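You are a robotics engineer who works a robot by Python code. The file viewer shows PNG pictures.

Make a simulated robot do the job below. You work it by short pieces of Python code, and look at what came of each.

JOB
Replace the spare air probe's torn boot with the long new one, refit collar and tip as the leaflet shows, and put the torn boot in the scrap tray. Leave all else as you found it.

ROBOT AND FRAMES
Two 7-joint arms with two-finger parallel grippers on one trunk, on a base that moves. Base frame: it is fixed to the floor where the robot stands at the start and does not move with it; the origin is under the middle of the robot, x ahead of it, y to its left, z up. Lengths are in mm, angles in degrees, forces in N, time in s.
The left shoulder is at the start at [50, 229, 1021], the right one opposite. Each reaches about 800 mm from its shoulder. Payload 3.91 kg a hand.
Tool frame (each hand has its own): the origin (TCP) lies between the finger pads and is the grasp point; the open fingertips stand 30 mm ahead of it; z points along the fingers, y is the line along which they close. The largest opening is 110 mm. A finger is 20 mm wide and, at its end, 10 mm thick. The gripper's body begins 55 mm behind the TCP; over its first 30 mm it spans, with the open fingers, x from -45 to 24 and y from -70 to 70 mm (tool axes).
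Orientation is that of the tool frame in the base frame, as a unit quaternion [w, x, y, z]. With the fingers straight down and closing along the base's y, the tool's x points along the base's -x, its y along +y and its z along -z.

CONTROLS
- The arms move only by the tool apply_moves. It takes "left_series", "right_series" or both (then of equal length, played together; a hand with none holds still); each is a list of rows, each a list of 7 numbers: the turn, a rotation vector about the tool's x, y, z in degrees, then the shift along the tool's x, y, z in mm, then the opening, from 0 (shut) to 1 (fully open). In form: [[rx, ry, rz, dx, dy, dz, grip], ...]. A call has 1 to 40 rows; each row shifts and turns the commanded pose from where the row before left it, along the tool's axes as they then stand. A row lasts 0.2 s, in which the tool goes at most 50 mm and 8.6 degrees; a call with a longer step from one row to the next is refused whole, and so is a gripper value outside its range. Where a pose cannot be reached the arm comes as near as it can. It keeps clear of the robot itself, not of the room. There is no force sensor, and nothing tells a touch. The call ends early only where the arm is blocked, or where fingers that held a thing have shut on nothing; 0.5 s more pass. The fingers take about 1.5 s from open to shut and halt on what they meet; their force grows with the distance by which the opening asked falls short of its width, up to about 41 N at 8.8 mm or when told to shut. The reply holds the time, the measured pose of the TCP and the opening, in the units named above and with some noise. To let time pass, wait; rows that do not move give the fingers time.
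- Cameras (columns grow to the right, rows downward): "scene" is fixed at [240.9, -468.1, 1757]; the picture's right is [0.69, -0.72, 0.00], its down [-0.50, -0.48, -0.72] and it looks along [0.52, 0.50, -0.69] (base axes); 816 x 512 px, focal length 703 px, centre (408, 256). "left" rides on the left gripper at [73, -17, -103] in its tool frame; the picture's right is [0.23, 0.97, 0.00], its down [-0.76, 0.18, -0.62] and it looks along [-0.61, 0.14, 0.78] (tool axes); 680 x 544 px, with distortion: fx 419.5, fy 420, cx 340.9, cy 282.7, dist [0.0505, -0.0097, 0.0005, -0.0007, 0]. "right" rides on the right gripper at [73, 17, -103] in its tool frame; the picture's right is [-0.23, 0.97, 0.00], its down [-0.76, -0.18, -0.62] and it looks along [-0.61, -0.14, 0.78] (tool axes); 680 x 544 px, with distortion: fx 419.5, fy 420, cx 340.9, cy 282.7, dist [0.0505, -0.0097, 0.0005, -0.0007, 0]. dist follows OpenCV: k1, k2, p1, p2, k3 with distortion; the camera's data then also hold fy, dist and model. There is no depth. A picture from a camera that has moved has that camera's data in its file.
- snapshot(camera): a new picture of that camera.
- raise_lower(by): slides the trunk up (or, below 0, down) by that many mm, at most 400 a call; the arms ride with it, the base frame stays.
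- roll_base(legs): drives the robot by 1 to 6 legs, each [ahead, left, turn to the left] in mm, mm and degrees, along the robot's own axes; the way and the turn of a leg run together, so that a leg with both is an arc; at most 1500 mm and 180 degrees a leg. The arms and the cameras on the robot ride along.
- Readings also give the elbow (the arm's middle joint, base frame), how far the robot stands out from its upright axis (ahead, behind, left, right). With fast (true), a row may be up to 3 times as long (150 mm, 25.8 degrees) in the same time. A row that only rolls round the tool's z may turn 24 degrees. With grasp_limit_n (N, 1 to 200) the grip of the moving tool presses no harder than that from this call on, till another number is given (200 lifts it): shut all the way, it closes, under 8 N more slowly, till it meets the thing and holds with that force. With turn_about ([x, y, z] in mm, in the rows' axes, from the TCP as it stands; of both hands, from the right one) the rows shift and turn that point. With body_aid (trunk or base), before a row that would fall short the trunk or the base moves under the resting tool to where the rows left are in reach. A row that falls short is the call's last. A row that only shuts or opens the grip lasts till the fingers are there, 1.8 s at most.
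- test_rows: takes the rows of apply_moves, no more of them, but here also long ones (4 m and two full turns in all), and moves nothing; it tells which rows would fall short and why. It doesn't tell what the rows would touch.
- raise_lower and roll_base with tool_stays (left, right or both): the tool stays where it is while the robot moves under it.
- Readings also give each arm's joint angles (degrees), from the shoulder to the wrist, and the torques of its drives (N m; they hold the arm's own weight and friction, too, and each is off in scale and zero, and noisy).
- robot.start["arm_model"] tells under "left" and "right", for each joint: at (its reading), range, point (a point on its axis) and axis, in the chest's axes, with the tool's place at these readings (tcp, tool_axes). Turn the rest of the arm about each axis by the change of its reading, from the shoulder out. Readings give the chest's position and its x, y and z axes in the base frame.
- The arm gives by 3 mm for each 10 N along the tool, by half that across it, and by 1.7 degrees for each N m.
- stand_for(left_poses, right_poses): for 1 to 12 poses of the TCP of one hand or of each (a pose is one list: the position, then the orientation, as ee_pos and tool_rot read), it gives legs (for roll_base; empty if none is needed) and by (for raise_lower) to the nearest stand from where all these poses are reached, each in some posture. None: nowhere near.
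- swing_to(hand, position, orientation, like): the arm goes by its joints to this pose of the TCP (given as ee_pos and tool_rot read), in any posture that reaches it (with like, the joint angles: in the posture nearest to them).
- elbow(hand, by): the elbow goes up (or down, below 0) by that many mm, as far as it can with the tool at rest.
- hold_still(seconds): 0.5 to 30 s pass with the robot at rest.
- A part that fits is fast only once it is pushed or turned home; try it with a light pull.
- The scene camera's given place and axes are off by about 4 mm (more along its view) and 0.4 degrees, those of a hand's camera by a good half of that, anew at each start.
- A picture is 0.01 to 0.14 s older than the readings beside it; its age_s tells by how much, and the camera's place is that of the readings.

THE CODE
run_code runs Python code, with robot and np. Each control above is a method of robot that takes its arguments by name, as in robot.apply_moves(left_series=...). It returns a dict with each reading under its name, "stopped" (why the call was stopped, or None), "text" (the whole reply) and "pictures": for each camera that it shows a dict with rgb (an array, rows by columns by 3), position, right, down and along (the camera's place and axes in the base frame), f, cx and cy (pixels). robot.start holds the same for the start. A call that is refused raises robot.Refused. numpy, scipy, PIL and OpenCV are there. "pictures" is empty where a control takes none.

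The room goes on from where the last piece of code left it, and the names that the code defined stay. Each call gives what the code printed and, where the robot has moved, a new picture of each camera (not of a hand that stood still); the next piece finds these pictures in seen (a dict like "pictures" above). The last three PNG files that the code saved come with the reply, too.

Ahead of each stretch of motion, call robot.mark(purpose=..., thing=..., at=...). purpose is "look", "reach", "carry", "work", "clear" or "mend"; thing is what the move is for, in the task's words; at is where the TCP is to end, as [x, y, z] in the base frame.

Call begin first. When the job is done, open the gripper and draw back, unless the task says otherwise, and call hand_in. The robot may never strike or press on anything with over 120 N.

Request:
begin()

```text
The code runs in /workdir/runs/start0.
time_s: 0.0
left_ee_pos: [304.4, 178.4, 1231.9]
left_tool_rot: [0.001, -0.001, 1.0, -0.001]
left_gripper_width: 110.1
left_joint angles: [163.7, 32.6, -114.5, 84.8, 148.7, -115.2, 52.3]
left_joint torques: [6.85, -1.98, 2.72, -4.19, 0.02, -0.01, -0.03]
left_elbow: [136.4, 382.9, 1278.7]
right_ee_pos: [386.2, -155.6, 1214.9]
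right_tool_rot: [0.001, 0.0, 1.0, 0.0]
right_gripper_width: 109.9
right_joint angles: [148.8, 26.2, -107.3, 72.7, -42.1, 115.2, -130.6]
right_joint torques: [10.34, -1.98, 3.8, -2.22, -0.11, 0.08, 0.12]
right_elbow: [203.6, -349.3, 1263.7]
trunk travel left (down, up): [-241.0, 262.0]
robot x, y, heading: [0.2, -0.9, 0.1]
stands out: [434.0, 295.0, 454.0, 420.0]
chest position: [-0.2, 0.3, 1020.9]
chest axes: [[1.0, 0.0, 0.0], [0.0, 1.0, 0.0], [0.0, 0.0, 1.0]]
at 0 s; pictures: scene, right, left
```

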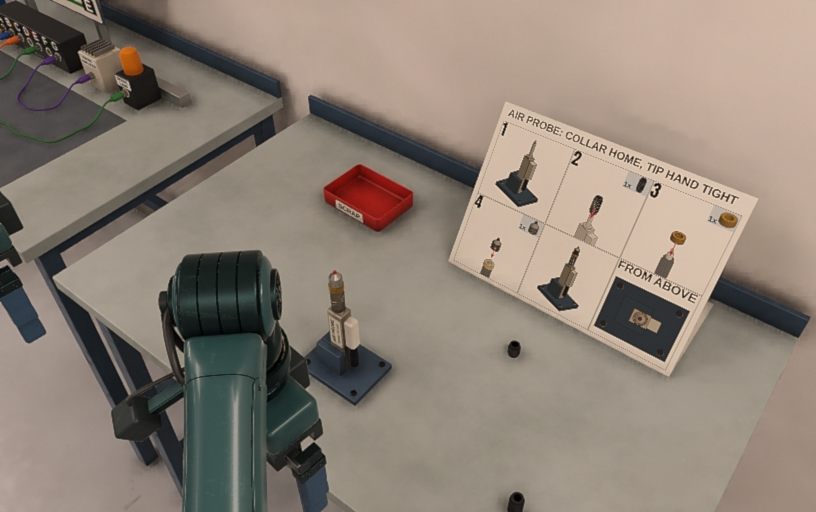

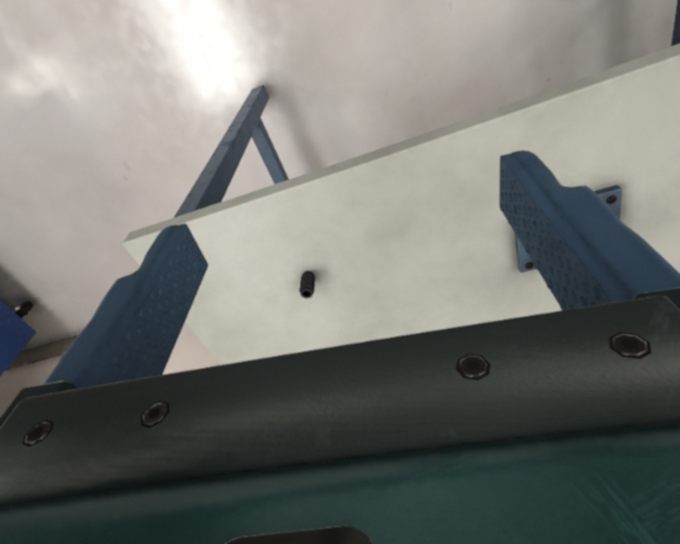

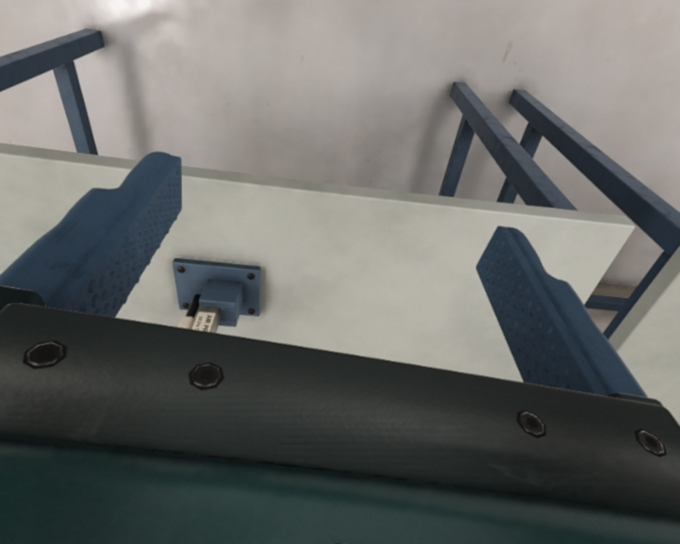

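```python
from PIL import Image
import cv2, json
print(robot.start.keys())
print(json.dumps(robot.start["arm_model"],default=str))
P=robot.start["pictures"]
for k,v in P.items():
    print(k,{a:b for a,b in v.items() if a!='rgb'})
def crop(img,x0,y0,x1,y1,s,name):
    im=Image.fromarray(img[y0:y1,x0:x1].astype(np.uint8)).resize(((x1-x0)*s,(y1-y0)*s),Image.BICUBIC); im.save(name)
ims=[robot.snapshot(camera="scene")["pictures"]["scene"]["rgb"].astype(float) for i in range(8)]
sc=np.mean(ims,0)
crop(sc,440,90,770,385,4,'a.png')
crop(sc,290,255,410,410,7,'b.png')
```

```text
dict_keys(['stopped', 'text', 'time_s', 'left_ee_pos', 'left_tool_rot', 'left_gripper_width', 'left_joint angles', 'left_joint torques', 'left_elbow', 'right_ee_pos', 'right_tool_rot', 'right_gripper_width', 'right_joint angles', 'right_joint torques', 'right_elbow', 'trunk travel left (down, up)', 'robot x, y, heading', 'stands out', 'chest position', 'chest axes', 'pictures', 'arm_model'])
{"left": {"at": [163.66, 32.61, -114.46, 84.78, 148.7, -115.17, 52.31], "range": [[-66.0, 170.0], [-23.0, 147.0], [-147.0, 147.0], [2.0, 144.0], [-164.0, 164.0], [-115.0, 115.0], [-172.0, 172.0]], "point": [[50.0, 164.6, 0.0], [50.0, 229.0, 0.0], [72.0, 279.1, 75.2], [134.2, 380.7, 257.7], [191.2, 324.3, 314.0], [304.3, 178.5, 401.0], [304.4, 178.5, 346.0]], "axis": [[0.0, -1.0, 0.0], [-0.9596, 0.0, 0.2813], [-0.237, -0.5389, -0.8083], [0.8107, 0.3488, -0.4702], [-0.5547, 0.7145, -0.4263], [-0.79, -0.6131, 0.0004], [-0.0004, 0.0012, 1.0]], "slides": [false, false, false, false, false, false, false], "tcp": [304.4, 178.3, 211.0], "tool_axes": [[-1.0, -0.0023, -0.0004], [-0.0023, 1.0, -0.0012], [0.0004, -0.0012, -1.0]]}, "right": {"at": [148.84, 26.18, -107.31, 72.72, -42.06, 115.16, -130.61], "range": [[-66.0, 170.0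], [-23.0, 147.0], [-147.0, 147.0], [2.0, 144.0], [-164.0, 164.0], [-115.0, 115.0], [-172.0, 172.0]], "point": [[50.0, -164.6, 0.0], [50.0, -229.0, 0.0], [93.2, -270.0, 71.4], [203.4, -348.6, 242.2], [266.0, -296.2, 296.4], [386.2, -156.0, 383.2], [386.2, -156.0, 328.2]], "axis": [[0.0, -1.0, 0.0], [0.8557, 0.0, -0.5175], [0.4644, -0.4411, 0.7679], [-0.749, 0.267, 0.6063], [0.5891, 0.6871, 0.4252], [-0.7592, 0.6509, 0.0001], [0.0, 0.0001, -1.0]], "slides": [false, false, false, false, false, false, false], "tcp": [386.2, -156.0, 193.2], "tool_axes": [[-1.0, 0.0, 0.0], [0.0, 1.0, 0.0001], [0.0, 0.0001, -1.0]]}}
scene {'position': array([ 240.9, -468.1, 1757. ]), 'right': array([ 0.6909, -0.7229,  0.    ]), 'down': array([-0.502 , -0.4797, -0.7196]), 'along': array([ 0.5203,  0.4972, -0.6943]), 'f': 703.4, 'cx': 408.0, 'cy': 256.0, 'age_s': 0.125}
right {'position': array([ 313.6, -139.6, 1315.9]), 'right': array([0.228 , 0.9736, 0.0011]), 'down': array([ 0.7615, -0.179 ,  0.623 ]), 'along': array([ 0.6067, -0.1411, -0.7823]), 'f': 419.5, 'cx': 340.9, 'cy': 282.7, 'fy': 420.0, 'dist': array([ 0.0505, -0.0097,  0.0005, -0.0007,  0.    ]), 'model': 'radial', 'age_s': 0.038}
left {'position': array([ 231.5,  160.1, 1334.7]), 'right': array([-0.2295,  0.9733, -0.0024]), 'down': array([0.7598, 0.1807, 0.6245]), 'along': array([ 0.6083,  0.1414, -0.781 ]), 'f': 419.5, 'cx': 340.9, 'cy': 282.7, 'fy': 420.0, 'dist': array([ 0.0505, -0.0097,  0.0005, -0.0007,  0.    ]), 'model': 'radial', 'age_s': 0.018}
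at 0 s; pictures: a.png, b.png
```

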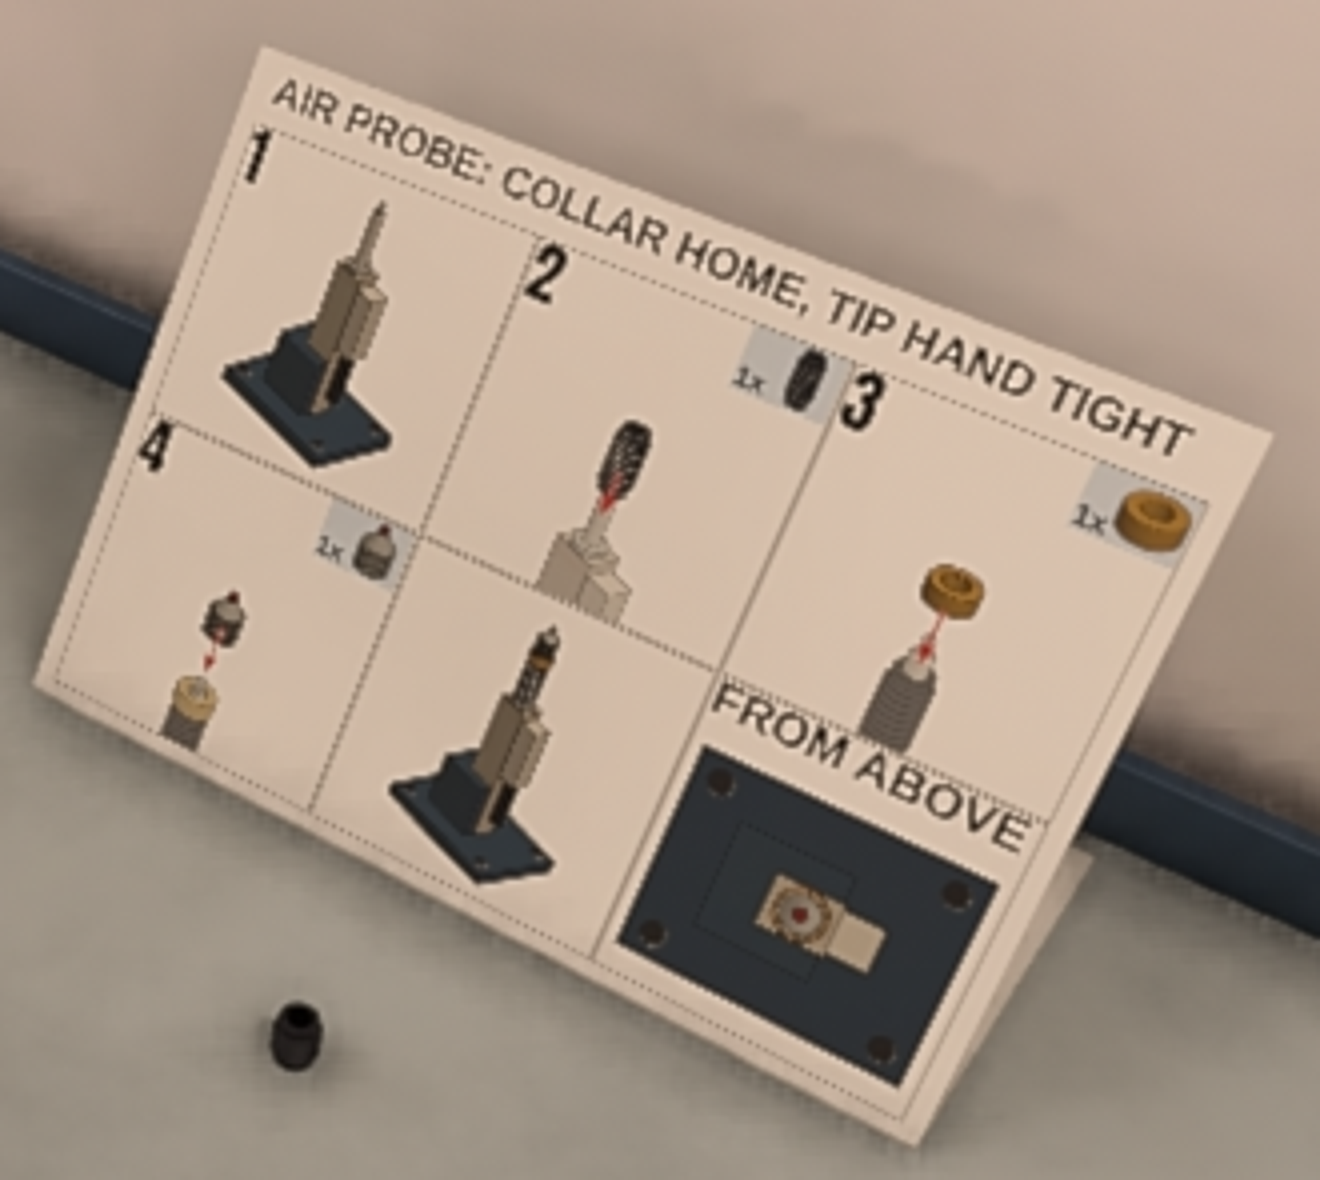

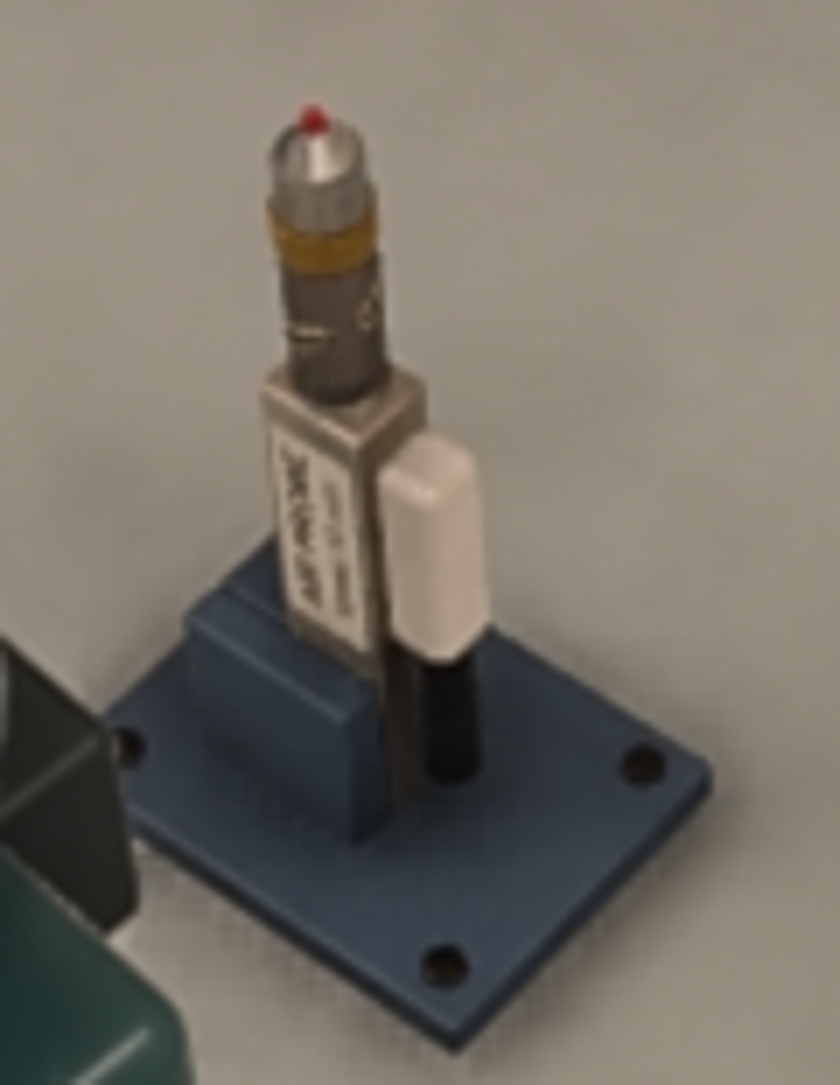

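```python
def snap(cam,n=6):
    rs=[robot.snapshot(camera=cam) for i in range(n)]
    ps=[r["pictures"][cam] for r in rs]
    p=dict(ps[0]); p['rgb']=np.mean([q['rgb'].astype(float) for q in ps],0)
    for k in ['position','right','down','along']:
        p[k]=np.mean([q[k] for q in ps],0)
    return p
S0=snap('scene',12);L0=snap('left');R0=snap('right')
def ray(p,u,v):
    if 'dist' in p:
        K=np.array([[p['f'],0,p['cx']],[0,p['fy'],p['cy']],[0,0,1]])
        x,y=cv2.undistortPoints(np.array([[[u,v]]],float),K,np.array(p['dist']))[0,0]
    else:
        x,y=(u-p['cx'])/p['f'],(v-p['cy'])/p['f']
    d=p['along']+x*p['right']+y*p['down']
    return np.array(p['position'],float),d/np.linalg.norm(d)
def proj(p,X):
    X=np.atleast_2d(np.array(X,float))-p['position']
    C=np.stack([X@p['right'],X@p['down'],X@p['along']],1)
    K=np.array([[p['f'],0,p['cx']],[0,p.get('fy',p['f']),p['cy']],[0,0,1]])
    return cv2.projectPoints(C,np.zeros(3),np.zeros(3),K,np.array(p.get('dist',np.zeros(5)),float))[0][:,0]
def tri(rays):
    A=np.zeros((3,3));b=np.zeros(3)
    for o,d in rays:
        M=np.eye(3)-np.outer(d,d);A+=M;b+=M@o
    X=np.linalg.solve(A,b)
    return X,[round(float(np.linalg.norm(np.cross(X-o,d))),2) for o,d in rays]
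def atz(p,u,v,z):
    o,d=ray(p,u,v);return o+d*(z-o[2])/d[2]
from PIL import ImageDraw
def cropg(img,x0,y0,x1,y1,s,name=None,step=10,gain=1.0,gamma=1.0):
    a=np.clip(255*(np.clip(img[y0:y1,x0:x1]*gain,0,255)/255.)**gamma,0,255)
    im=Image.fromarray(a.astype(np.uint8)).resize(((x1-x0)*s,(y1-y0)*s),Image.BICUBIC)
    d=ImageDraw.Draw(im)
    for x in range((x0//step+1)*step,x1,step):
        X=(x-x0+.5)*s; d.line([X,0,X,8],fill=(255,255,0)); d.text((X-8,9),str(x),fill=(255,255,0))
    for y in range((y0//step+1)*step,y1,step):
        Y=(y-y0+.5)*s; d.line([0,Y,8,Y],fill=(255,255,0)); d.text((10,Y-5),str(y),fill=(255,255,0))
    if name: im.save(name)
    return im
def side(ims,name):
    W=sum(i.width for i in ims);H=max(i.height for i in ims)
    o=Image.new('RGB',(W,H));x=0
    for i in ims:o.paste(i,(x,0));x+=i.width
    o.save(name)
side([cropg(S0['rgb'],495,330,535,370,12),cropg(S0['rgb'],495,472,535,512,12),cropg(R0['rgb'],288,264,328,304,12)],'a.png')
cropg(L0['rgb'],160,245,280,345,9,'b.png')
cropg(R0['rgb'],505,175,635,285,8,'c.png')
```

```text
at 0 s; pictures: a.png, b.png, c.png
```

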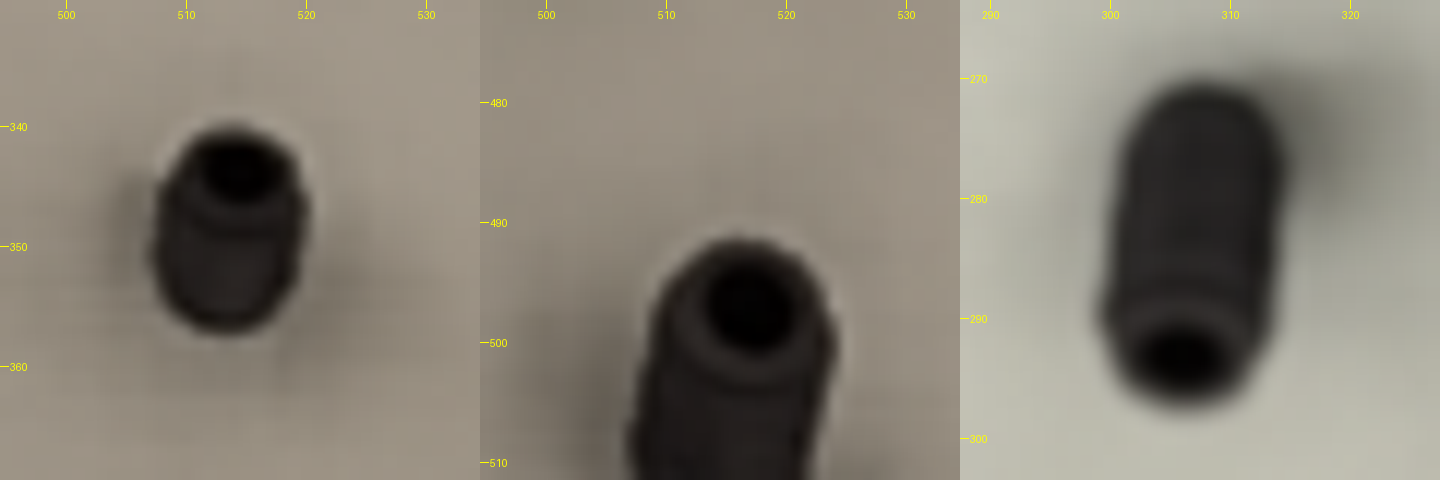

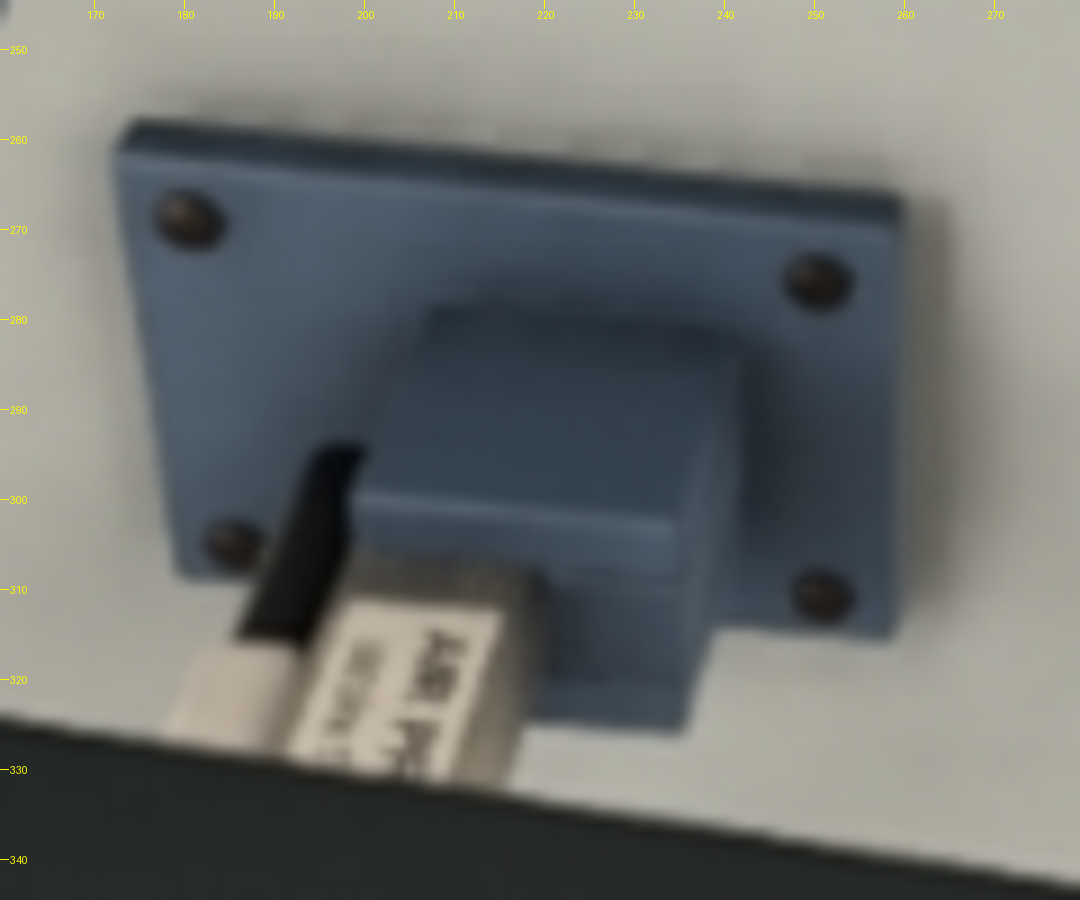

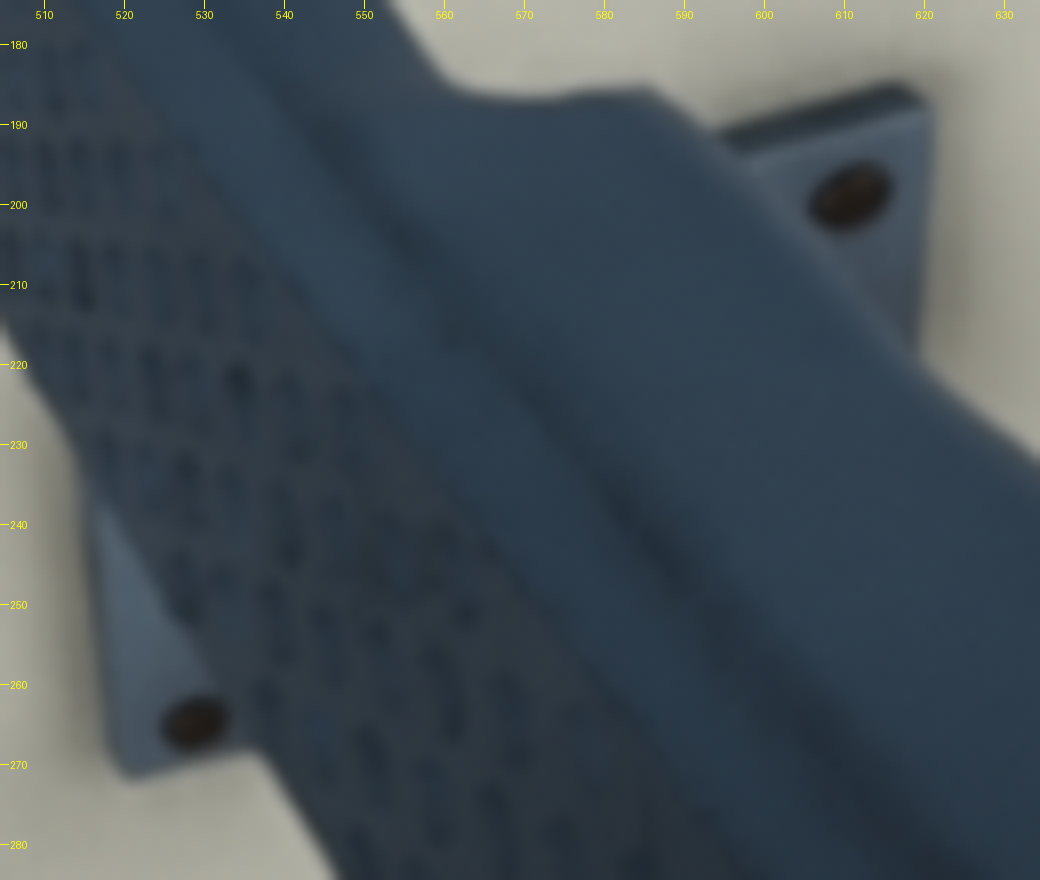

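```python
print('NR',tri([ray(L0,180.6,269),ray(S0,352.8,392.5)]))
print('NL',tri([ray(L0,250.3,276),ray(R0,610.7,199)]),tri([ray(L0,250.3,276),ray(R0,610.7,199),ray(S0,307.3,361.2)]))
print('FR',tri([ray(L0,185.4,305.2),ray(R0,529,264.8)]),tri([ray(L0,185.4,305.2),ray(R0,529,264.8),ray(S0,381.4,363.8)]))
print('boot top',tri([ray(S0,517,497),ray(R0,306,293.3)]))
cropg(S0['rgb'],315,262,365,332,16,'a.png',step=5)
cropg(S0['rgb'],310,150,430,240,8,'b.png')
# rectify leaflet
src=np.float32([[505.3,101.3],[758,198],[669,376],[448,260.5]])
dst=np.float32([[0,0],[1500,0],[1500,1130],[0,1130]])
H=cv2.getPerspectiveTransform(src,dst)
Image.fromarray(cv2.warpPerspective(S0['rgb'].astype(np.uint8),H,(1500,1130),flags=cv2.INTER_CUBIC)).save('c.png')
```

```text
NR (array([632.00183939,  23.28938824, 862.81453485]), [4.19, 4.19])
NL (array([617.93443485, 117.32065954, 860.28262129]), [0.84, 0.84]) (array([622.01062942, 119.03414188, 859.80218531]), [2.69, 3.99, 6.41])
FR (array([694.60197456,  28.97767293, 861.60922727]), [0.87, 0.87]) (array([699.48453215,  30.27169165, 860.47126876]), [2.67, 3.89, 6.14])
boot top (array([ 658.92888745, -265.66757101,  885.29800491]), [3.91, 3.91])
at 0 s; pictures: a.png, b.png, c.png
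```

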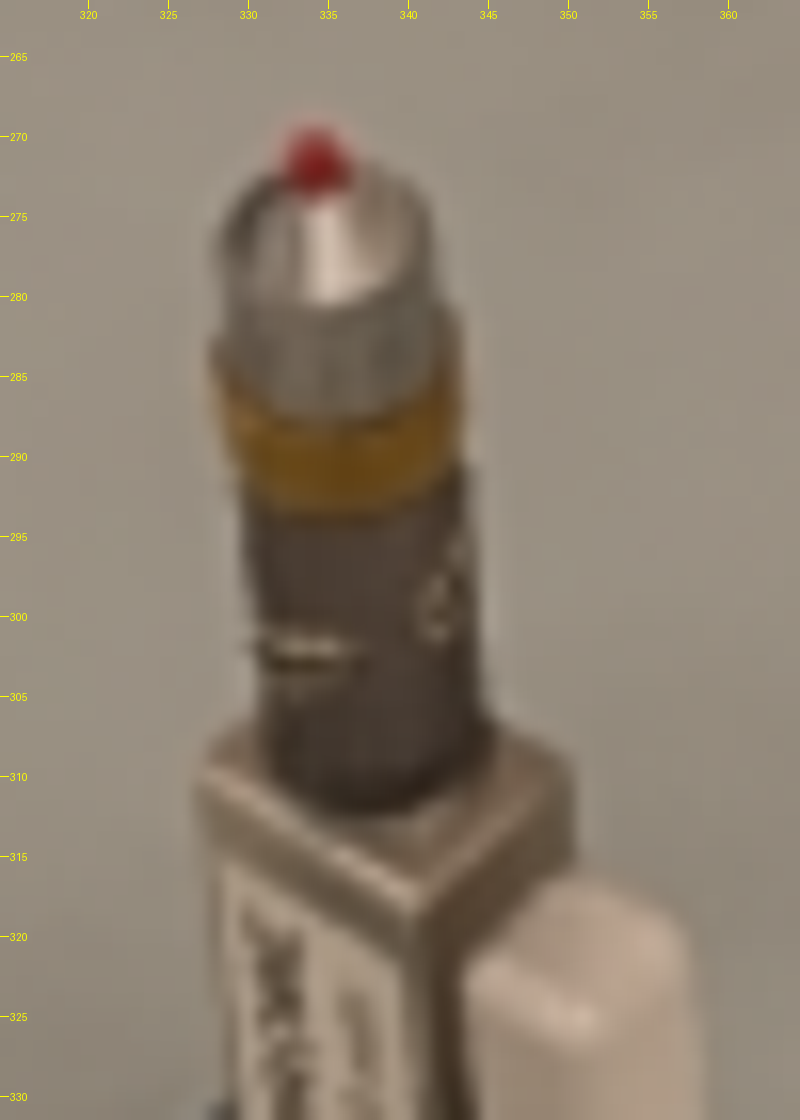

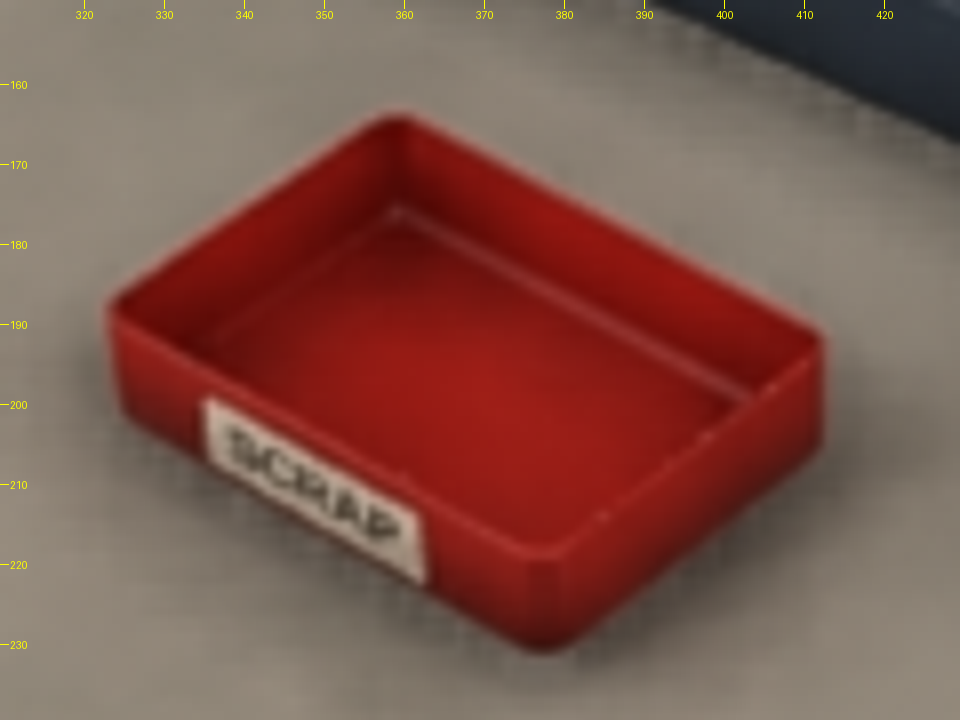

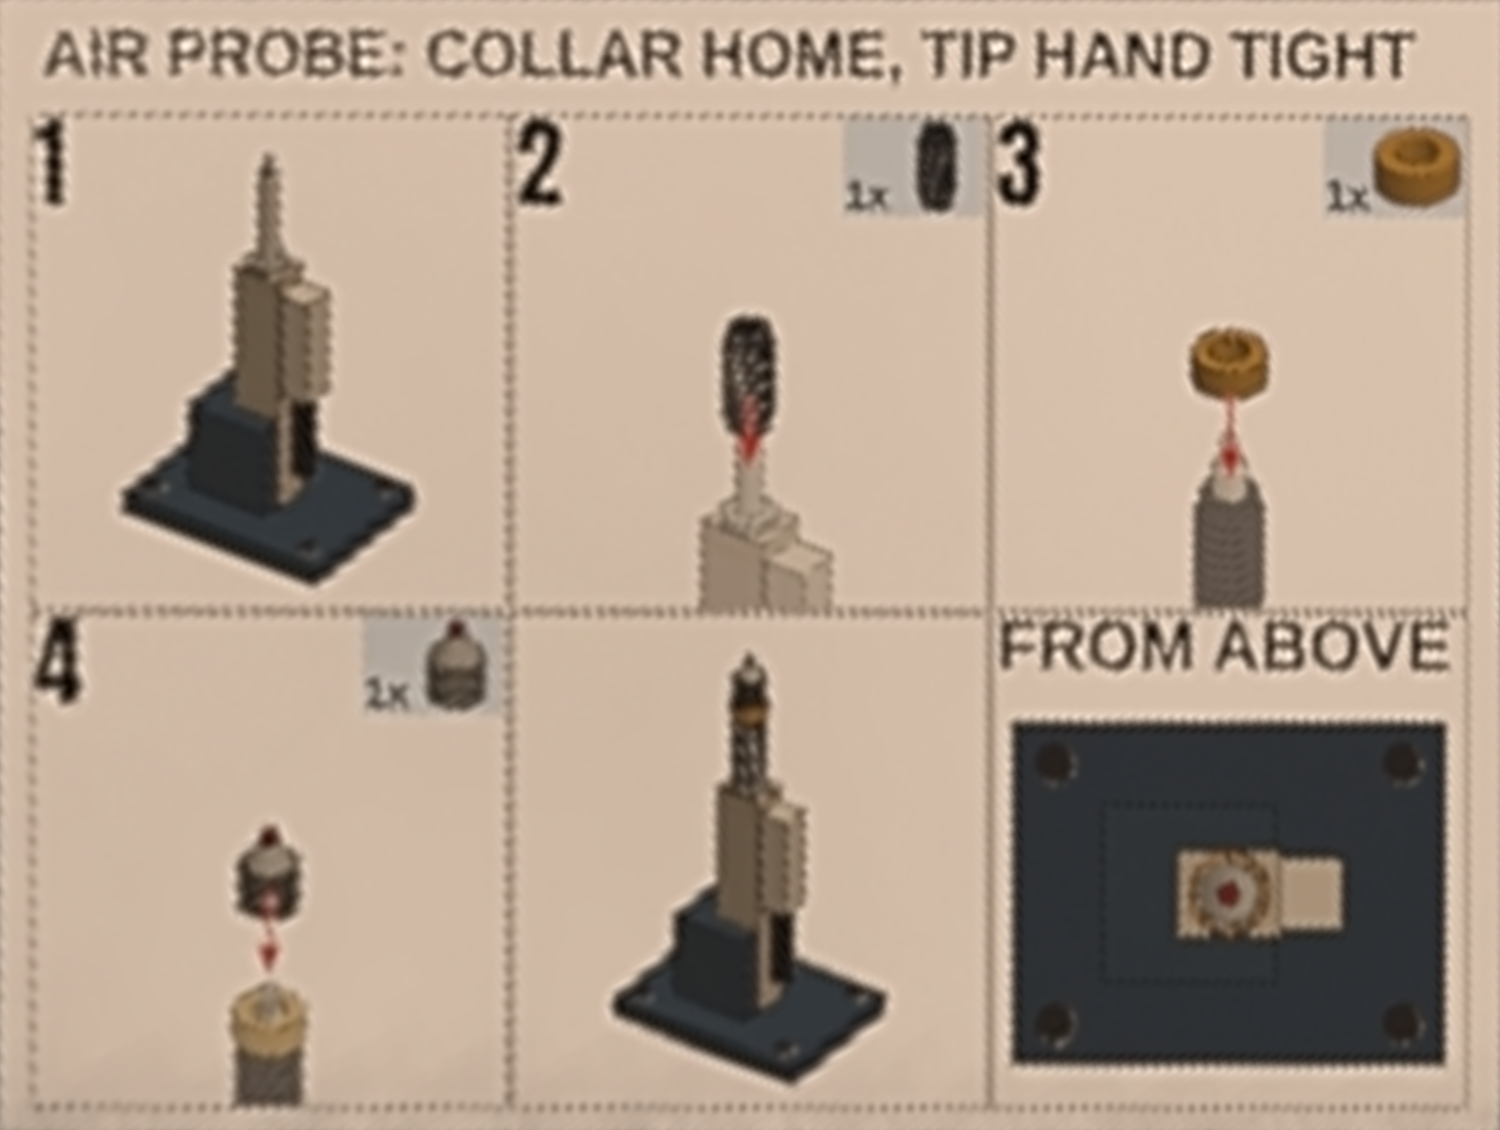

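```python
from scipy.spatial.transform import Rotation as Rot
from scipy.optimize import least_squares
zb=861
B={n:atz(L0,*uv,zb) for n,uv in dict(NR=(180.6,269),NL=(250.3,276),FR=(185.4,305.2),FL=(250.9,310.8)).items()}
print(B,np.mean(list(B.values()),0))
for n,uv in dict(NR=(352.8,392.5),NL=(307.3,361.2),FR=(381.4,363.8)).items(): print(n,proj(S0,B[n]),uv)
def rotcam(p,rv,dp=(0,0,0)):
    q=dict(p);R=Rot.from_rotvec(rv).as_matrix()
    for k in ['right','down','along']: q[k]=R@p[k]
    q['position']=p['position']+np.array(dp);return q
def f(x):
    q=rotcam(S0,np.radians(x[:3]),x[3:])
    r=[(proj(q,B[n])[0]-uv)/0.4 for n,uv in dict(NR=(352.8,392.5),NL=(307.3,361.2),FR=(381.4,363.8)).items()]
    return np.concatenate(r+[x[:3]/0.3,x[3:]/4])
xs=least_squares(f,np.zeros(6)).x;print(xs)
SC=rotcam(S0,np.radians(xs[:3]),xs[3:])
ax=np.array([656.3,73.1])
for z in range(960,1050,10): print(z,proj(SC,[*ax,z]))
print('boot top',tri([ray(SC,517,497),ray(R0,306,293.3)]))
for z in [850,853,856]: print(z,atz(R0,307.7,275.5,z),atz(SC,513.2,353,z))
print('tray',[atz(SC,*uv,883).round() for uv in [(359,163),(413,191),(377,219.5),(322.5,188)]],atz(SC,377,231.5,853))
print('table corners',[atz(SC,*uv,853).round() for uv in [(54,279),(310,115),(800,335)]],atz(L0,634,226,853),atz(R0,123,243,853))
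print('leaflet',[atz(SC,*uv,853).round() for uv in [(448,262),(669,376),(714,304)]])
print('dist',np.linalg.norm(np.array([*ax,1010])-SC['position']))
```

```text
{'NR': array([628.44019669,  21.91386474, 861.        ]), 'NL': array([618.41543551, 117.48843963, 861.        ]), 'FR': array([696.40548828,  28.78944531, 861.        ]), 'FL': array([685.46392274, 125.01083439, 861.        ])} [657.18126081  73.30064602 861.        ]
NR [[351.0094775  397.78963373]] (352.8, 392.5)
NL [[304.99626489 366.5124638 ]] (307.3, 361.2)
FR [[379.70705395 369.02516136]] (381.4, 363.8)
[-0.16115656  0.23723378  0.12983531 -2.33083869 -1.51901238 -0.44179647]
960 [[339.39724183 322.16852556]]
970 [[338.92856865 317.74315714]]
980 [[338.45352625 313.25764834]]
990 [[337.97198389 308.71076482]]
1000 [[337.48380726 304.10123823]]
1010 [[336.98885829 299.42776503]]
1020 [[336.48699508 294.68900524]]
1030 [[335.97807173 289.88358121]]
1040 [[335.46193819 285.01007624]]
boot top (array([ 655.33702486, -267.05493636,  884.44313852]), [0.15, 0.15])
850 [ 651.75425864 -265.93352387  850.        ] [ 864.82090811 -103.29065103  850.        ]
853 [ 649.57683264 -265.12004336  853.        ] [ 862.74850368 -104.50291196  853.        ]
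856 [ 647.39940663 -264.30656284  856.        ] [ 860.67609924 -105.71517288  856.        ]
tray [array([1013.,  415.,  883.]), array([1024.,  272.,  883.]), array([915., 262., 883.]), array([907., 407., 883.])] [914.45851453 262.27261806 853.        ]
table corners [array([428., 588., 853.]), array([1088.,  661.,  853.]), array([1220., -423.,  853.])] [426.64584517 596.36558152 853.        ] [ 544.09476152 -482.56198729  853.        ]
leaflet [array([946., 110., 853.]), array([ 996., -308.,  853.]), array([1186., -289.,  853.])]
dist 1013.1101278966635
at 0 s; pictures: none, as the robot has not moved
```

```python
AM=robot.start['arm_model']
def fk(h,q,full=False):
    m=AM[h];R=np.eye(3);t=np.zeros(3);pts=[]
    for i in range(7):
        a=np.array(m['axis'][i]);a=a/np.linalg.norm(a);p=np.array(m['point'][i])
        pts.append(R@p+t)
        Ri=Rot.from_rotvec(a*np.radians(q[i]-m['at'][i])).as_matrix()
        t=t+R@(p-Ri@p);R=R@Ri
    P_=R@np.array(m['tcp'])+t;Rt=R@np.array(m['tool_axes']).T
    return (P_,Rt,np.array(pts)) if full else (P_,Rt)
DOWN=np.diag([-1.,1,-1])
def Rz(a): return Rot.from_euler('z',a,degrees=True).as_matrix()
def Ry(a): return Rot.from_euler('y',a,degrees=True).as_matrix()
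def ori(yaw,tilt=0): return Rz(yaw)@Ry(-tilt)@DOWN
def quat(R):
    x,y,z,w=Rot.from_matrix(R).as_quat();return [w,x,y,z]
def q2R(q): return Rot.from_quat([q[1],q[2],q[3],q[0]]).as_matrix()
def ik(h,P_,R,stand,q0=None):
    x,y,hd,z=stand
    Pc=Rz(-hd)@(np.array(P_)-[x,y,z]);Rc=Rz(-hd)@R
    rg=np.array(AM[h]['range']);q0=np.clip(AM[h]['at'] if q0 is None else q0,rg[:,0]+3.1,rg[:,1]-3.1)
    mid=rg.mean(1);hw=(rg[:,1]-rg[:,0])/2
    def f(q):
        p,r=fk(h,q)
        return np.concatenate([p-Pc,200*Rot.from_matrix(r@Rc.T).as_rotvec(),0.6*((q-mid)/hw)**3])
    s=least_squares(f,q0,bounds=(rg[:,0]+3,rg[:,1]-3))
    return s.x.round(0),round(float(np.linalg.norm(s.fun[:6])),1)
np.set_printoptions(suppress=True,precision=2,linewidth=160)
for st in [(250,-60,0,1200),(220,0,0,1200),(270,-70,0,1200)]:
    print(st)
    for h,P_,R in [('left',[656,73,1065],ori(0)),('left',[656,73,1130],ori(0)),('left',[655,-267,890],ori(-30)),('left',[945,325,890],ori(15,45)),('left',[945,325,890],ori(15,30)),('right',[656,73,1075],ori(0)),('right',[656,73,1130],ori(0))]:
        print(h,P_,ik(h,P_,R,st))
print(robot.stand_for(left_poses=[[656,73,1065]+quat(ori(0)),[656,73,1130]+quat(ori(0)),[655,-267,890]+quat(ori(-30)),[945,325,890]+quat(ori(15,45))],right_poses=[[656,73,1075]+quat(ori(0))])['text'])
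print(robot.stand_for(left_poses=[[656,73,1065]+quat(ori(0)),[656,73,1130]+quat(ori(0)),[945,325,890]+quat(ori(15,45))],right_poses=[[656,73,1075]+quat(ori(0)),[655,-267,890]+quat(ori(0))])['text'])
```

```text
(250, -60, 0, 1200)
left [656, 73, 1065] (array([ 107.,   39., -100.,  112.,  103.,  -86.,   71.]), 0.0)
left [656, 73, 1130] (array([116.,  38., -99., 109., 112., -91.,  69.]), 0.0)
left [655, -267, 890] (array([ 71., -20., -90.,  58.,  71., -83.,  48.]), 17.0)
left [945, 325, 890] (array([ 54.,  35., -50.,  56.,  31., -48.,  37.]), 0.0)
left [945, 325, 890] (array([ 65.,  30., -58.,  40.,  50., -57.,  24.]), 0.0)
right [656, 73, 1075] (array([107.,  -9., -98.,  74., -71.,  85., -99.]), 0.0)
right [656, 73, 1130] (array([ 114.,  -10.,  -97.,   70.,  -64.,   88., -102.]), 0.0)
(220, 0, 0, 1200)
left [656, 73, 1065] (array([106.,  27., -99., 101., 103., -86.,  72.]), 0.0)
left [656, 73, 1130] (array([114.,  26., -98.,  97., 111., -90.,  70.]), 0.0)
left [655, -267, 890] (array([ 72., -20., -90.,  56.,  71., -73.,  47.]), 65.3)
left [945, 325, 890] (array([ 59.,  25., -55.,  47.,  29., -47.,  41.]), 0.0)
left [945, 325, 890] (array([ 70.,  17., -59.,  23.,  48., -54.,  23.]), 0.0)
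right [656, 73, 1075] (array([ 107.,    1., -100.,   80.,  -71.,   84., -104.]), 0.0)
right [656, 73, 1130] (array([ 114.,    0.,  -99.,   76.,  -65.,   88., -106.]), 0.0)
(270, -70, 0, 1200)
left [656, 73, 1065] (array([108.,  43., -99., 117., 103., -86.,  73.]), 0.0)
left [656, 73, 1130] (array([117.,  42., -99., 114., 112., -91.,  71.]), 0.0)
left [655, -267, 890] (array([ 70., -20., -90.,  60.,  70., -86.,  51.]), 6.5)
left [945, 325, 890] (array([ 50.,  39., -50.,  63.,  32., -49.,  39.]), 0.0)
left [945, 325, 890] (array([ 62.,  36., -60.,  50.,  51., -58.,  28.]), 0.0)
right [656, 73, 1075] (array([107., -11., -97.,  76., -71.,  84., -96.]), 0.0)
right [656, 73, 1130] (array([115., -11., -96.,  73., -63.,  87., -99.]), 0.0)
legs: [[300.0, -75.0, 0.0]]
by: 200.0
legs: [[300.0, 75.0, 0.0]]
by: 0.0
at 0 s; pictures: scene
```

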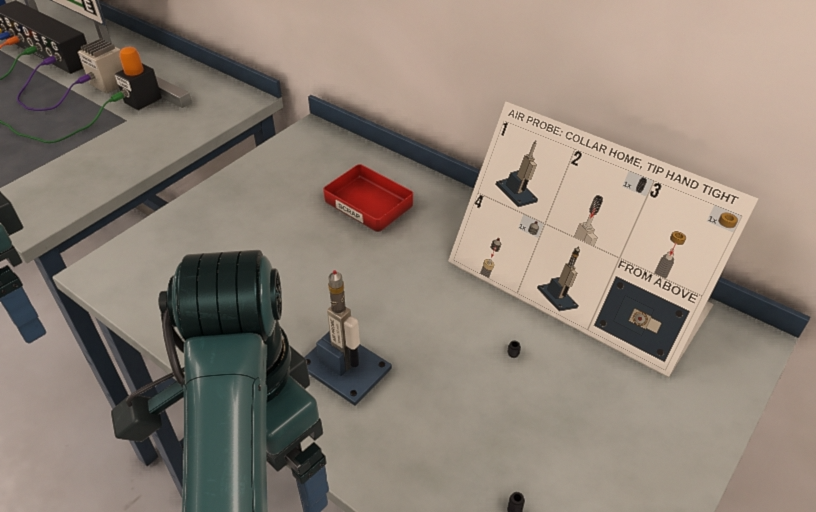

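```python
def marg(h,q):
    rg=np.array(AM[h]['range']);return min((q-rg[:,0]).min(),(rg[:,1]-q).min())
for st in [(260,-100,0,1150),(260,-100,0,1100),(260,-90,-5,1150),(250,-120,5,1150),(280,-100,0,1150)]:
    print(st)
    for h,P_,R in [('left',[656,73,1040],ori(0)),('left',[656,73,1130],ori(0)),('left',[655,-267,895],ori(-30)),('left',[945,325,890],ori(15,40)),('right',[656,73,1075],ori(0)),('right',[656,73,1130],ori(0))]:
        q,e=ik(h,P_,R,st);print(h,P_,q,e,marg(h,q))
```

```text
(260, -100, 0, 1150)
left [656, 73, 1040] [ 111.   47. -100.  115.  105.  -89.   67.] 0.0 26.0
left [656, 73, 1130] [123.  44. -99. 108. 117. -96.  64.] 0.0 19.0
left [655, -267, 895] [ 83. -15. -95.  68.  85. -85.  53.] 0.0 8.0
left [945, 325, 890] [ 61.  42. -56.  57.  46. -54.  30.] 0.0 55.0
right [656, 73, 1075] [ 113.  -17.  -96.   62.  -65.   89. -102.] 0.0 6.0
right [656, 73, 1130] [ 120.  -19.  -95.   56.  -59.   94. -105.] 0.0 4.0
(260, -100, 0, 1100)
left [656, 73, 1040] [118.  46. -99. 112. 112. -93.  65.] 0.0 22.0
left [656, 73, 1130] [ 129.   42.  -99.  102.  122. -101.   61.] 0.0 14.0
left [655, -267, 895] [ 91. -15. -95.  69.  93. -86.  54.] 0.0 8.0
left [945, 325, 890] [ 68.  45. -61.  61.  50. -58.  31.] 0.0 57.0
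right [656, 73, 1075] [ 119.  -19.  -95.   57.  -59.   93. -105.] 0.0 4.0
right [656, 73, 1130] [ 123.  -20.  -90.   49.  -59.  100. -108.] 2.7 3.0
(260, -90, -5, 1150)
left [656, 73, 1040] [112.  53. -99. 120. 105. -91.  71.] 0.0 24.0
left [656, 73, 1130] [125.  50. -99. 112. 117. -98.  68.] 0.0 17.0
left [655, -267, 895] [ 84. -11. -95.  71.  86. -84.  57.] 0.0 12.0
left [945, 325, 890] [ 58.  51. -56.  66.  47. -55.  36.] 0.0 60.0
right [656, 73, 1075] [ 109.  -20.  -90.   62.  -71.   92. -103.] 5.4 3.0
right [656, 73, 1130] [ 117.  -20.  -90.   58.  -63.   94. -106.] 9.3 3.0
(250, -120, 5, 1150)
left [656, 73, 1040] [ 110.   42. -100.  109.  105.  -89.   61.] 0.0 26.0
left [656, 73, 1130] [ 122.   39. -100.  102.  116.  -96.   57.] 0.0 19.0
left [655, -267, 895] [ 83. -18. -94.  64.  85. -85.  48.] 0.0 5.0
left [945, 325, 890] [ 67.  29. -53.  40.  47. -51.  18.] 0.0 38.0
right [656, 73, 1075] [ 112.  -15.  -96.   60.  -66.   90. -101.] 0.0 8.0
right [656, 73, 1130] [ 118.  -17.  -96.   54.  -60.   95. -104.] 0.0 6.0
(280, -100, 0, 1150)
left [656, 73, 1040] [112.  49. -99. 120. 106. -89.  70.] 0.0 24.0
left [656, 73, 1130] [124.  46. -98. 113. 118. -96.  66.] 0.0 19.0
left [655, -267, 895] [ 84. -15. -95.  72.  85. -84.  58.] 0.0 8.0
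left [945, 325, 890] [ 60.  46. -57.  65.  46. -55.  35.] 0.0 60.0
right [656, 73, 1075] [114. -16. -95.  67. -64.  88. -98.] 0.0 7.0
right [656, 73, 1130] [ 121.  -17.  -95.   61.  -57.   92. -102.] 0.0 6.0
at 0 s; pictures: none, as the robot has not moved
```

```python
st=(240,10,0,1160)
for h,P_,R in [('left',[656,73,1030],ori(0)),('left',[656,73,1150],ori(0)),('right',[655,-267,895],ori(0)),('left',[950,330,890],ori(10,35)),('right',[656,73,1050],ori(0)),('right',[656,73,1130],ori(0)),('left',[660,230,880],ori(0)),('right',[660,-100,880],ori(0))]:
    q,e=ik(h,P_,R,st);print(h,P_,q,e,marg(h,q));assert e<1
robot.mark(purpose="reach",thing="probe tip",at=[544,188,1232])
r=robot.raise_lower(by=140,tool_stays='both');print(r['text'])
if not r['stopped']:
    r=robot.roll_base(legs=[[240,10,0]]);print(r['text'])
```

```text
left [656, 73, 1030] [107.  26. -99. 104. 104. -85.  76.] 0.0 30.0
left [656, 73, 1150] [121.  24. -97.  95. 119. -94.  70.] 0.0 21.0
right [655, -267, 895] [  82.   62.  -95.  112.  -98.   81. -129.] 0.0 32.0
left [950, 330, 890] [ 67.  30. -62.  50.  47. -58.  31.] 0.0 48.0
right [656, 73, 1050] [ 110.    3.  -99.   86.  -69.   84. -101.] 0.0 26.0
right [656, 73, 1130] [ 120.    2.  -98.   79.  -59.   89. -105.] 0.0 25.0
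left [660, 230, 880] [ 79.  53. -93. 110.  79. -81.  59.] 0.0 34.0
right [660, -100, 880] [  86.   34. -102.  106.  -97.   77. -106.] 0.0 38.0
time_s: 2.5
left_ee_pos: [303.7, 178.0, 1230.7]
left_tool_rot: [0.001, -0.001, 1.0, -0.001]
left_gripper_width: 110.1
left_joint angles: [159.8, 43.1, -119.3, 113.3, 142.0, -94.9, 59.3]
left_joint torques: [7.63, -3.38, 3.98, -4.65, 0.15, -0.1, -0.08]
left_elbow: [141.9, 427.2, 1377.6]
right_ee_pos: [385.7, -155.8, 1213.1]
right_tool_rot: [0.001, 0.0, 1.0, 0.0]
right_gripper_width: 109.9
right_joint angles: [142.7, 36.5, -111.9, 100.2, -48.0, 95.5, -122.5]
right_joint torques: [11.05, -2.6, 5.14, -2.48, -0.02, 0.2, 0.06]
right_elbow: [214.0, -397.9, 1356.9]
trunk travel left (down, up): [-381.0, 122.0]
robot x, y, heading: [0.2, -0.9, 0.1]
stands out: [433.0, 295.0, 497.0, 468.0]
chest position: [1.2, 0.6, 1158.1]
chest axes: [[1.0, 0.0, 0.0], [0.0, 1.0, 0.0], [0.0, 0.0, 1.0]]
time_s: 4.6
left_ee_pos: [544.1, 189.2, 1230.8]
left_tool_rot: [0.001, -0.001, 1.0, -0.001]
left_gripper_width: 110.1
left_joint angles: [159.9, 43.0, -119.2, 113.2, 142.1, -95.0, 59.3]
left_joint torques: [7.14, -2.55, 3.51, -4.78, 0.04, -0.05, -0.06]
left_elbow: [381.5, 437.5, 1379.7]
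right_ee_pos: [626.5, -145.1, 1213.7]
right_tool_rot: [0.001, -0.001, 1.0, 0.0]
right_gripper_width: 109.9
right_joint angles: [142.7, 36.5, -111.9, 100.1, -47.9, 95.6, -122.6]
right_joint torques: [10.55, -2.23, 5.05, -2.44, -0.09, 0.09, 0.08]
right_elbow: [456.1, -389.6, 1359.1]
trunk travel left (down, up): [-378.0, 125.0]
robot x, y, heading: [240.7, 5.9, 0.2]
stands out: [434.0, 295.0, 497.0, 468.0]
chest position: [240.0, 9.8, 1158.5]
chest axes: [[1.0, 0.0017, -0.0005], [-0.0017, 1.0, 0.0], [0.0005, 0.0, 1.0]]
at 5 s; pictures: scene, right, left
```

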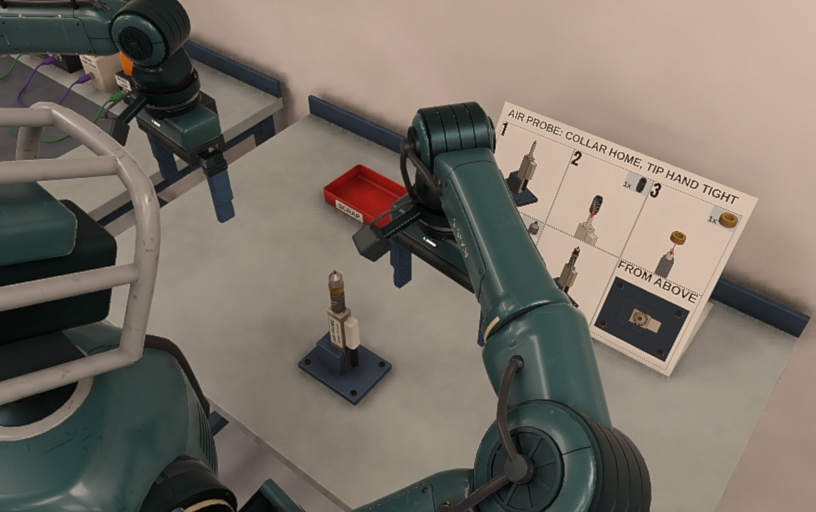

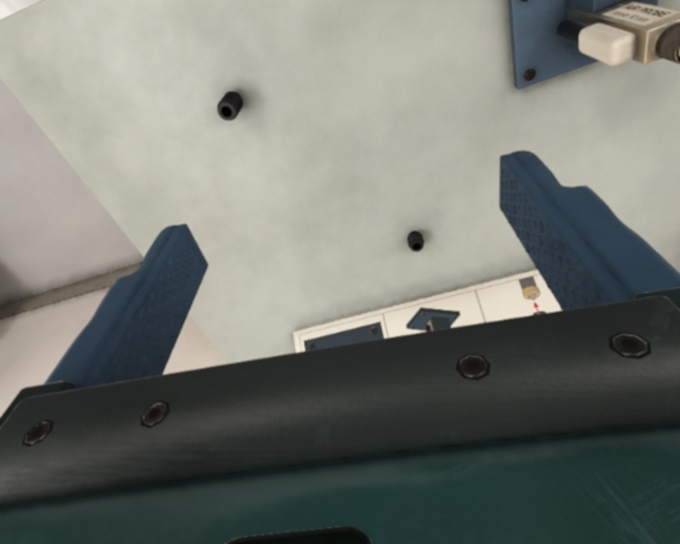

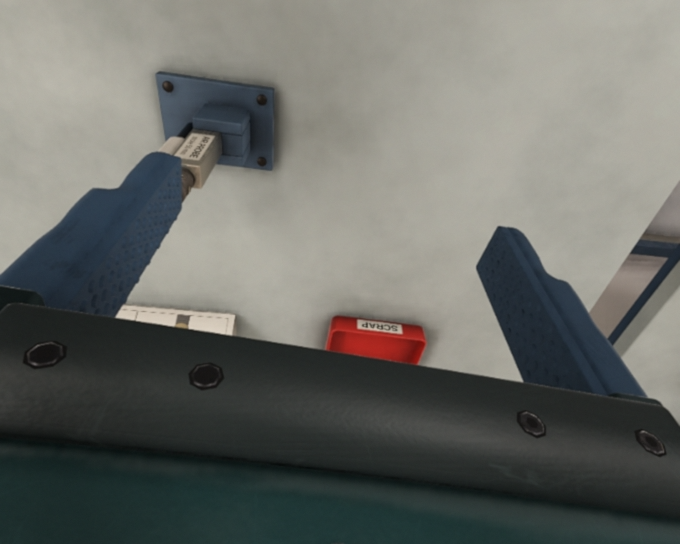

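```python
def snap(cam,n=6):
    rs=[robot.snapshot(camera=cam) for i in range(n)]
    ps=[r["pictures"][cam] for r in rs]
    p=dict(ps[0]); p['rgb']=np.mean([q['rgb'].astype(float) for q in ps],0)
    for k in ['position','right','down','along']:
        p[k]=np.mean([q[k] for q in ps],0)
    if cam!='scene' and cam+'_ee_pos' in rs[0]:
        p['tcp']=np.mean([r[cam+'_ee_pos'] for r in rs],0)
        p['R']=Rot.from_matrix([q2R(r[cam+'_tool_rot']) for r in rs]).mean().as_matrix()
        p['sd']=np.std([r[cam+'_ee_pos'] for r in rs],0)
        p['w']=np.mean([r[cam+'_gripper_width'] for r in rs])
        p['q']=np.mean([r[cam+'_joint angles'] for r in rs],0)
        p['tau']=np.mean([r[cam+'_joint torques'] for r in rs],0)
    return p
L1=snap('left');R1=snap('right');S1=snap('scene')
print({k:v for k,v in L1.items() if k!='rgb'})
print(L1['R'].T@(L1['position']-L1['tcp']),R1['R'].T@(R1['position']-R1['tcp']))
cropg(L1['rgb'],145,60,290,205,7,'a.png')
cropg(R1['rgb'],500,0,680,100,7,'b.png')
side([cropg(R1['rgb'],210,85,250,125,14,gamma=.6),cropg(R1['rgb'],396,220,436,260,14,gamma=.6)],'c.png')
```

```text
{'position': array([ 472.3,  172. , 1334.1]), 'right': array([-0.23,  0.97, -0.  ]), 'down': array([0.76, 0.18, 0.62]), 'along': array([ 0.61,  0.14, -0.78]), 'f': 419.5, 'cx': 340.9, 'cy': 282.7, 'fy': 420.0, 'dist': array([ 0.05, -0.01,  0.  , -0.  ,  0.  ]), 'model': 'radial', 'age_s': 0.03}
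Traceback (most recent call last):
  File "code8", line 18, in <module>
    print(L1['R'].T@(L1['position']-L1['tcp']),R1['R'].T@(R1['position']-R1['tcp']))
          ~~^^^^^
KeyError: 'R'
at 5 s; pictures: none, as the robot has not moved
```

```python
rr=robot.snapshot(camera='left');print(rr.keys(),rr['text'])
print([robot.snapshot(camera='left')['pictures']['left']['position'] for i in range(4)])
last=r
for h,p in (('left',L1),('right',R1)):
    Rm=q2R(r[h+'_tool_rot']);print(Rm.T@(p['position']-r[h+'_ee_pos']))
cropg(L1['rgb'],145,60,290,205,7,'a.png')
cropg(R1['rgb'],500,0,680,100,7,'b.png')
side([cropg(R1['rgb'],210,85,250,125,14,gamma=.6),cropg(R1['rgb'],396,220,436,260,14,gamma=.6)],'c.png')
```

```text
dict_keys(['stopped', 'text', 'taken', 'pictures']) taken
[array([ 472.3,  172. , 1334.1]), array([ 472.3,  172. , 1334.1]), array([ 472.3,  172. , 1334.1]), array([ 472.3,  172. , 1334.1])]
[  71.63  -17.26 -103.41]
[  70.86   17.74 -101.64]
at 5 s; pictures: a.png, b.png, c.png
```

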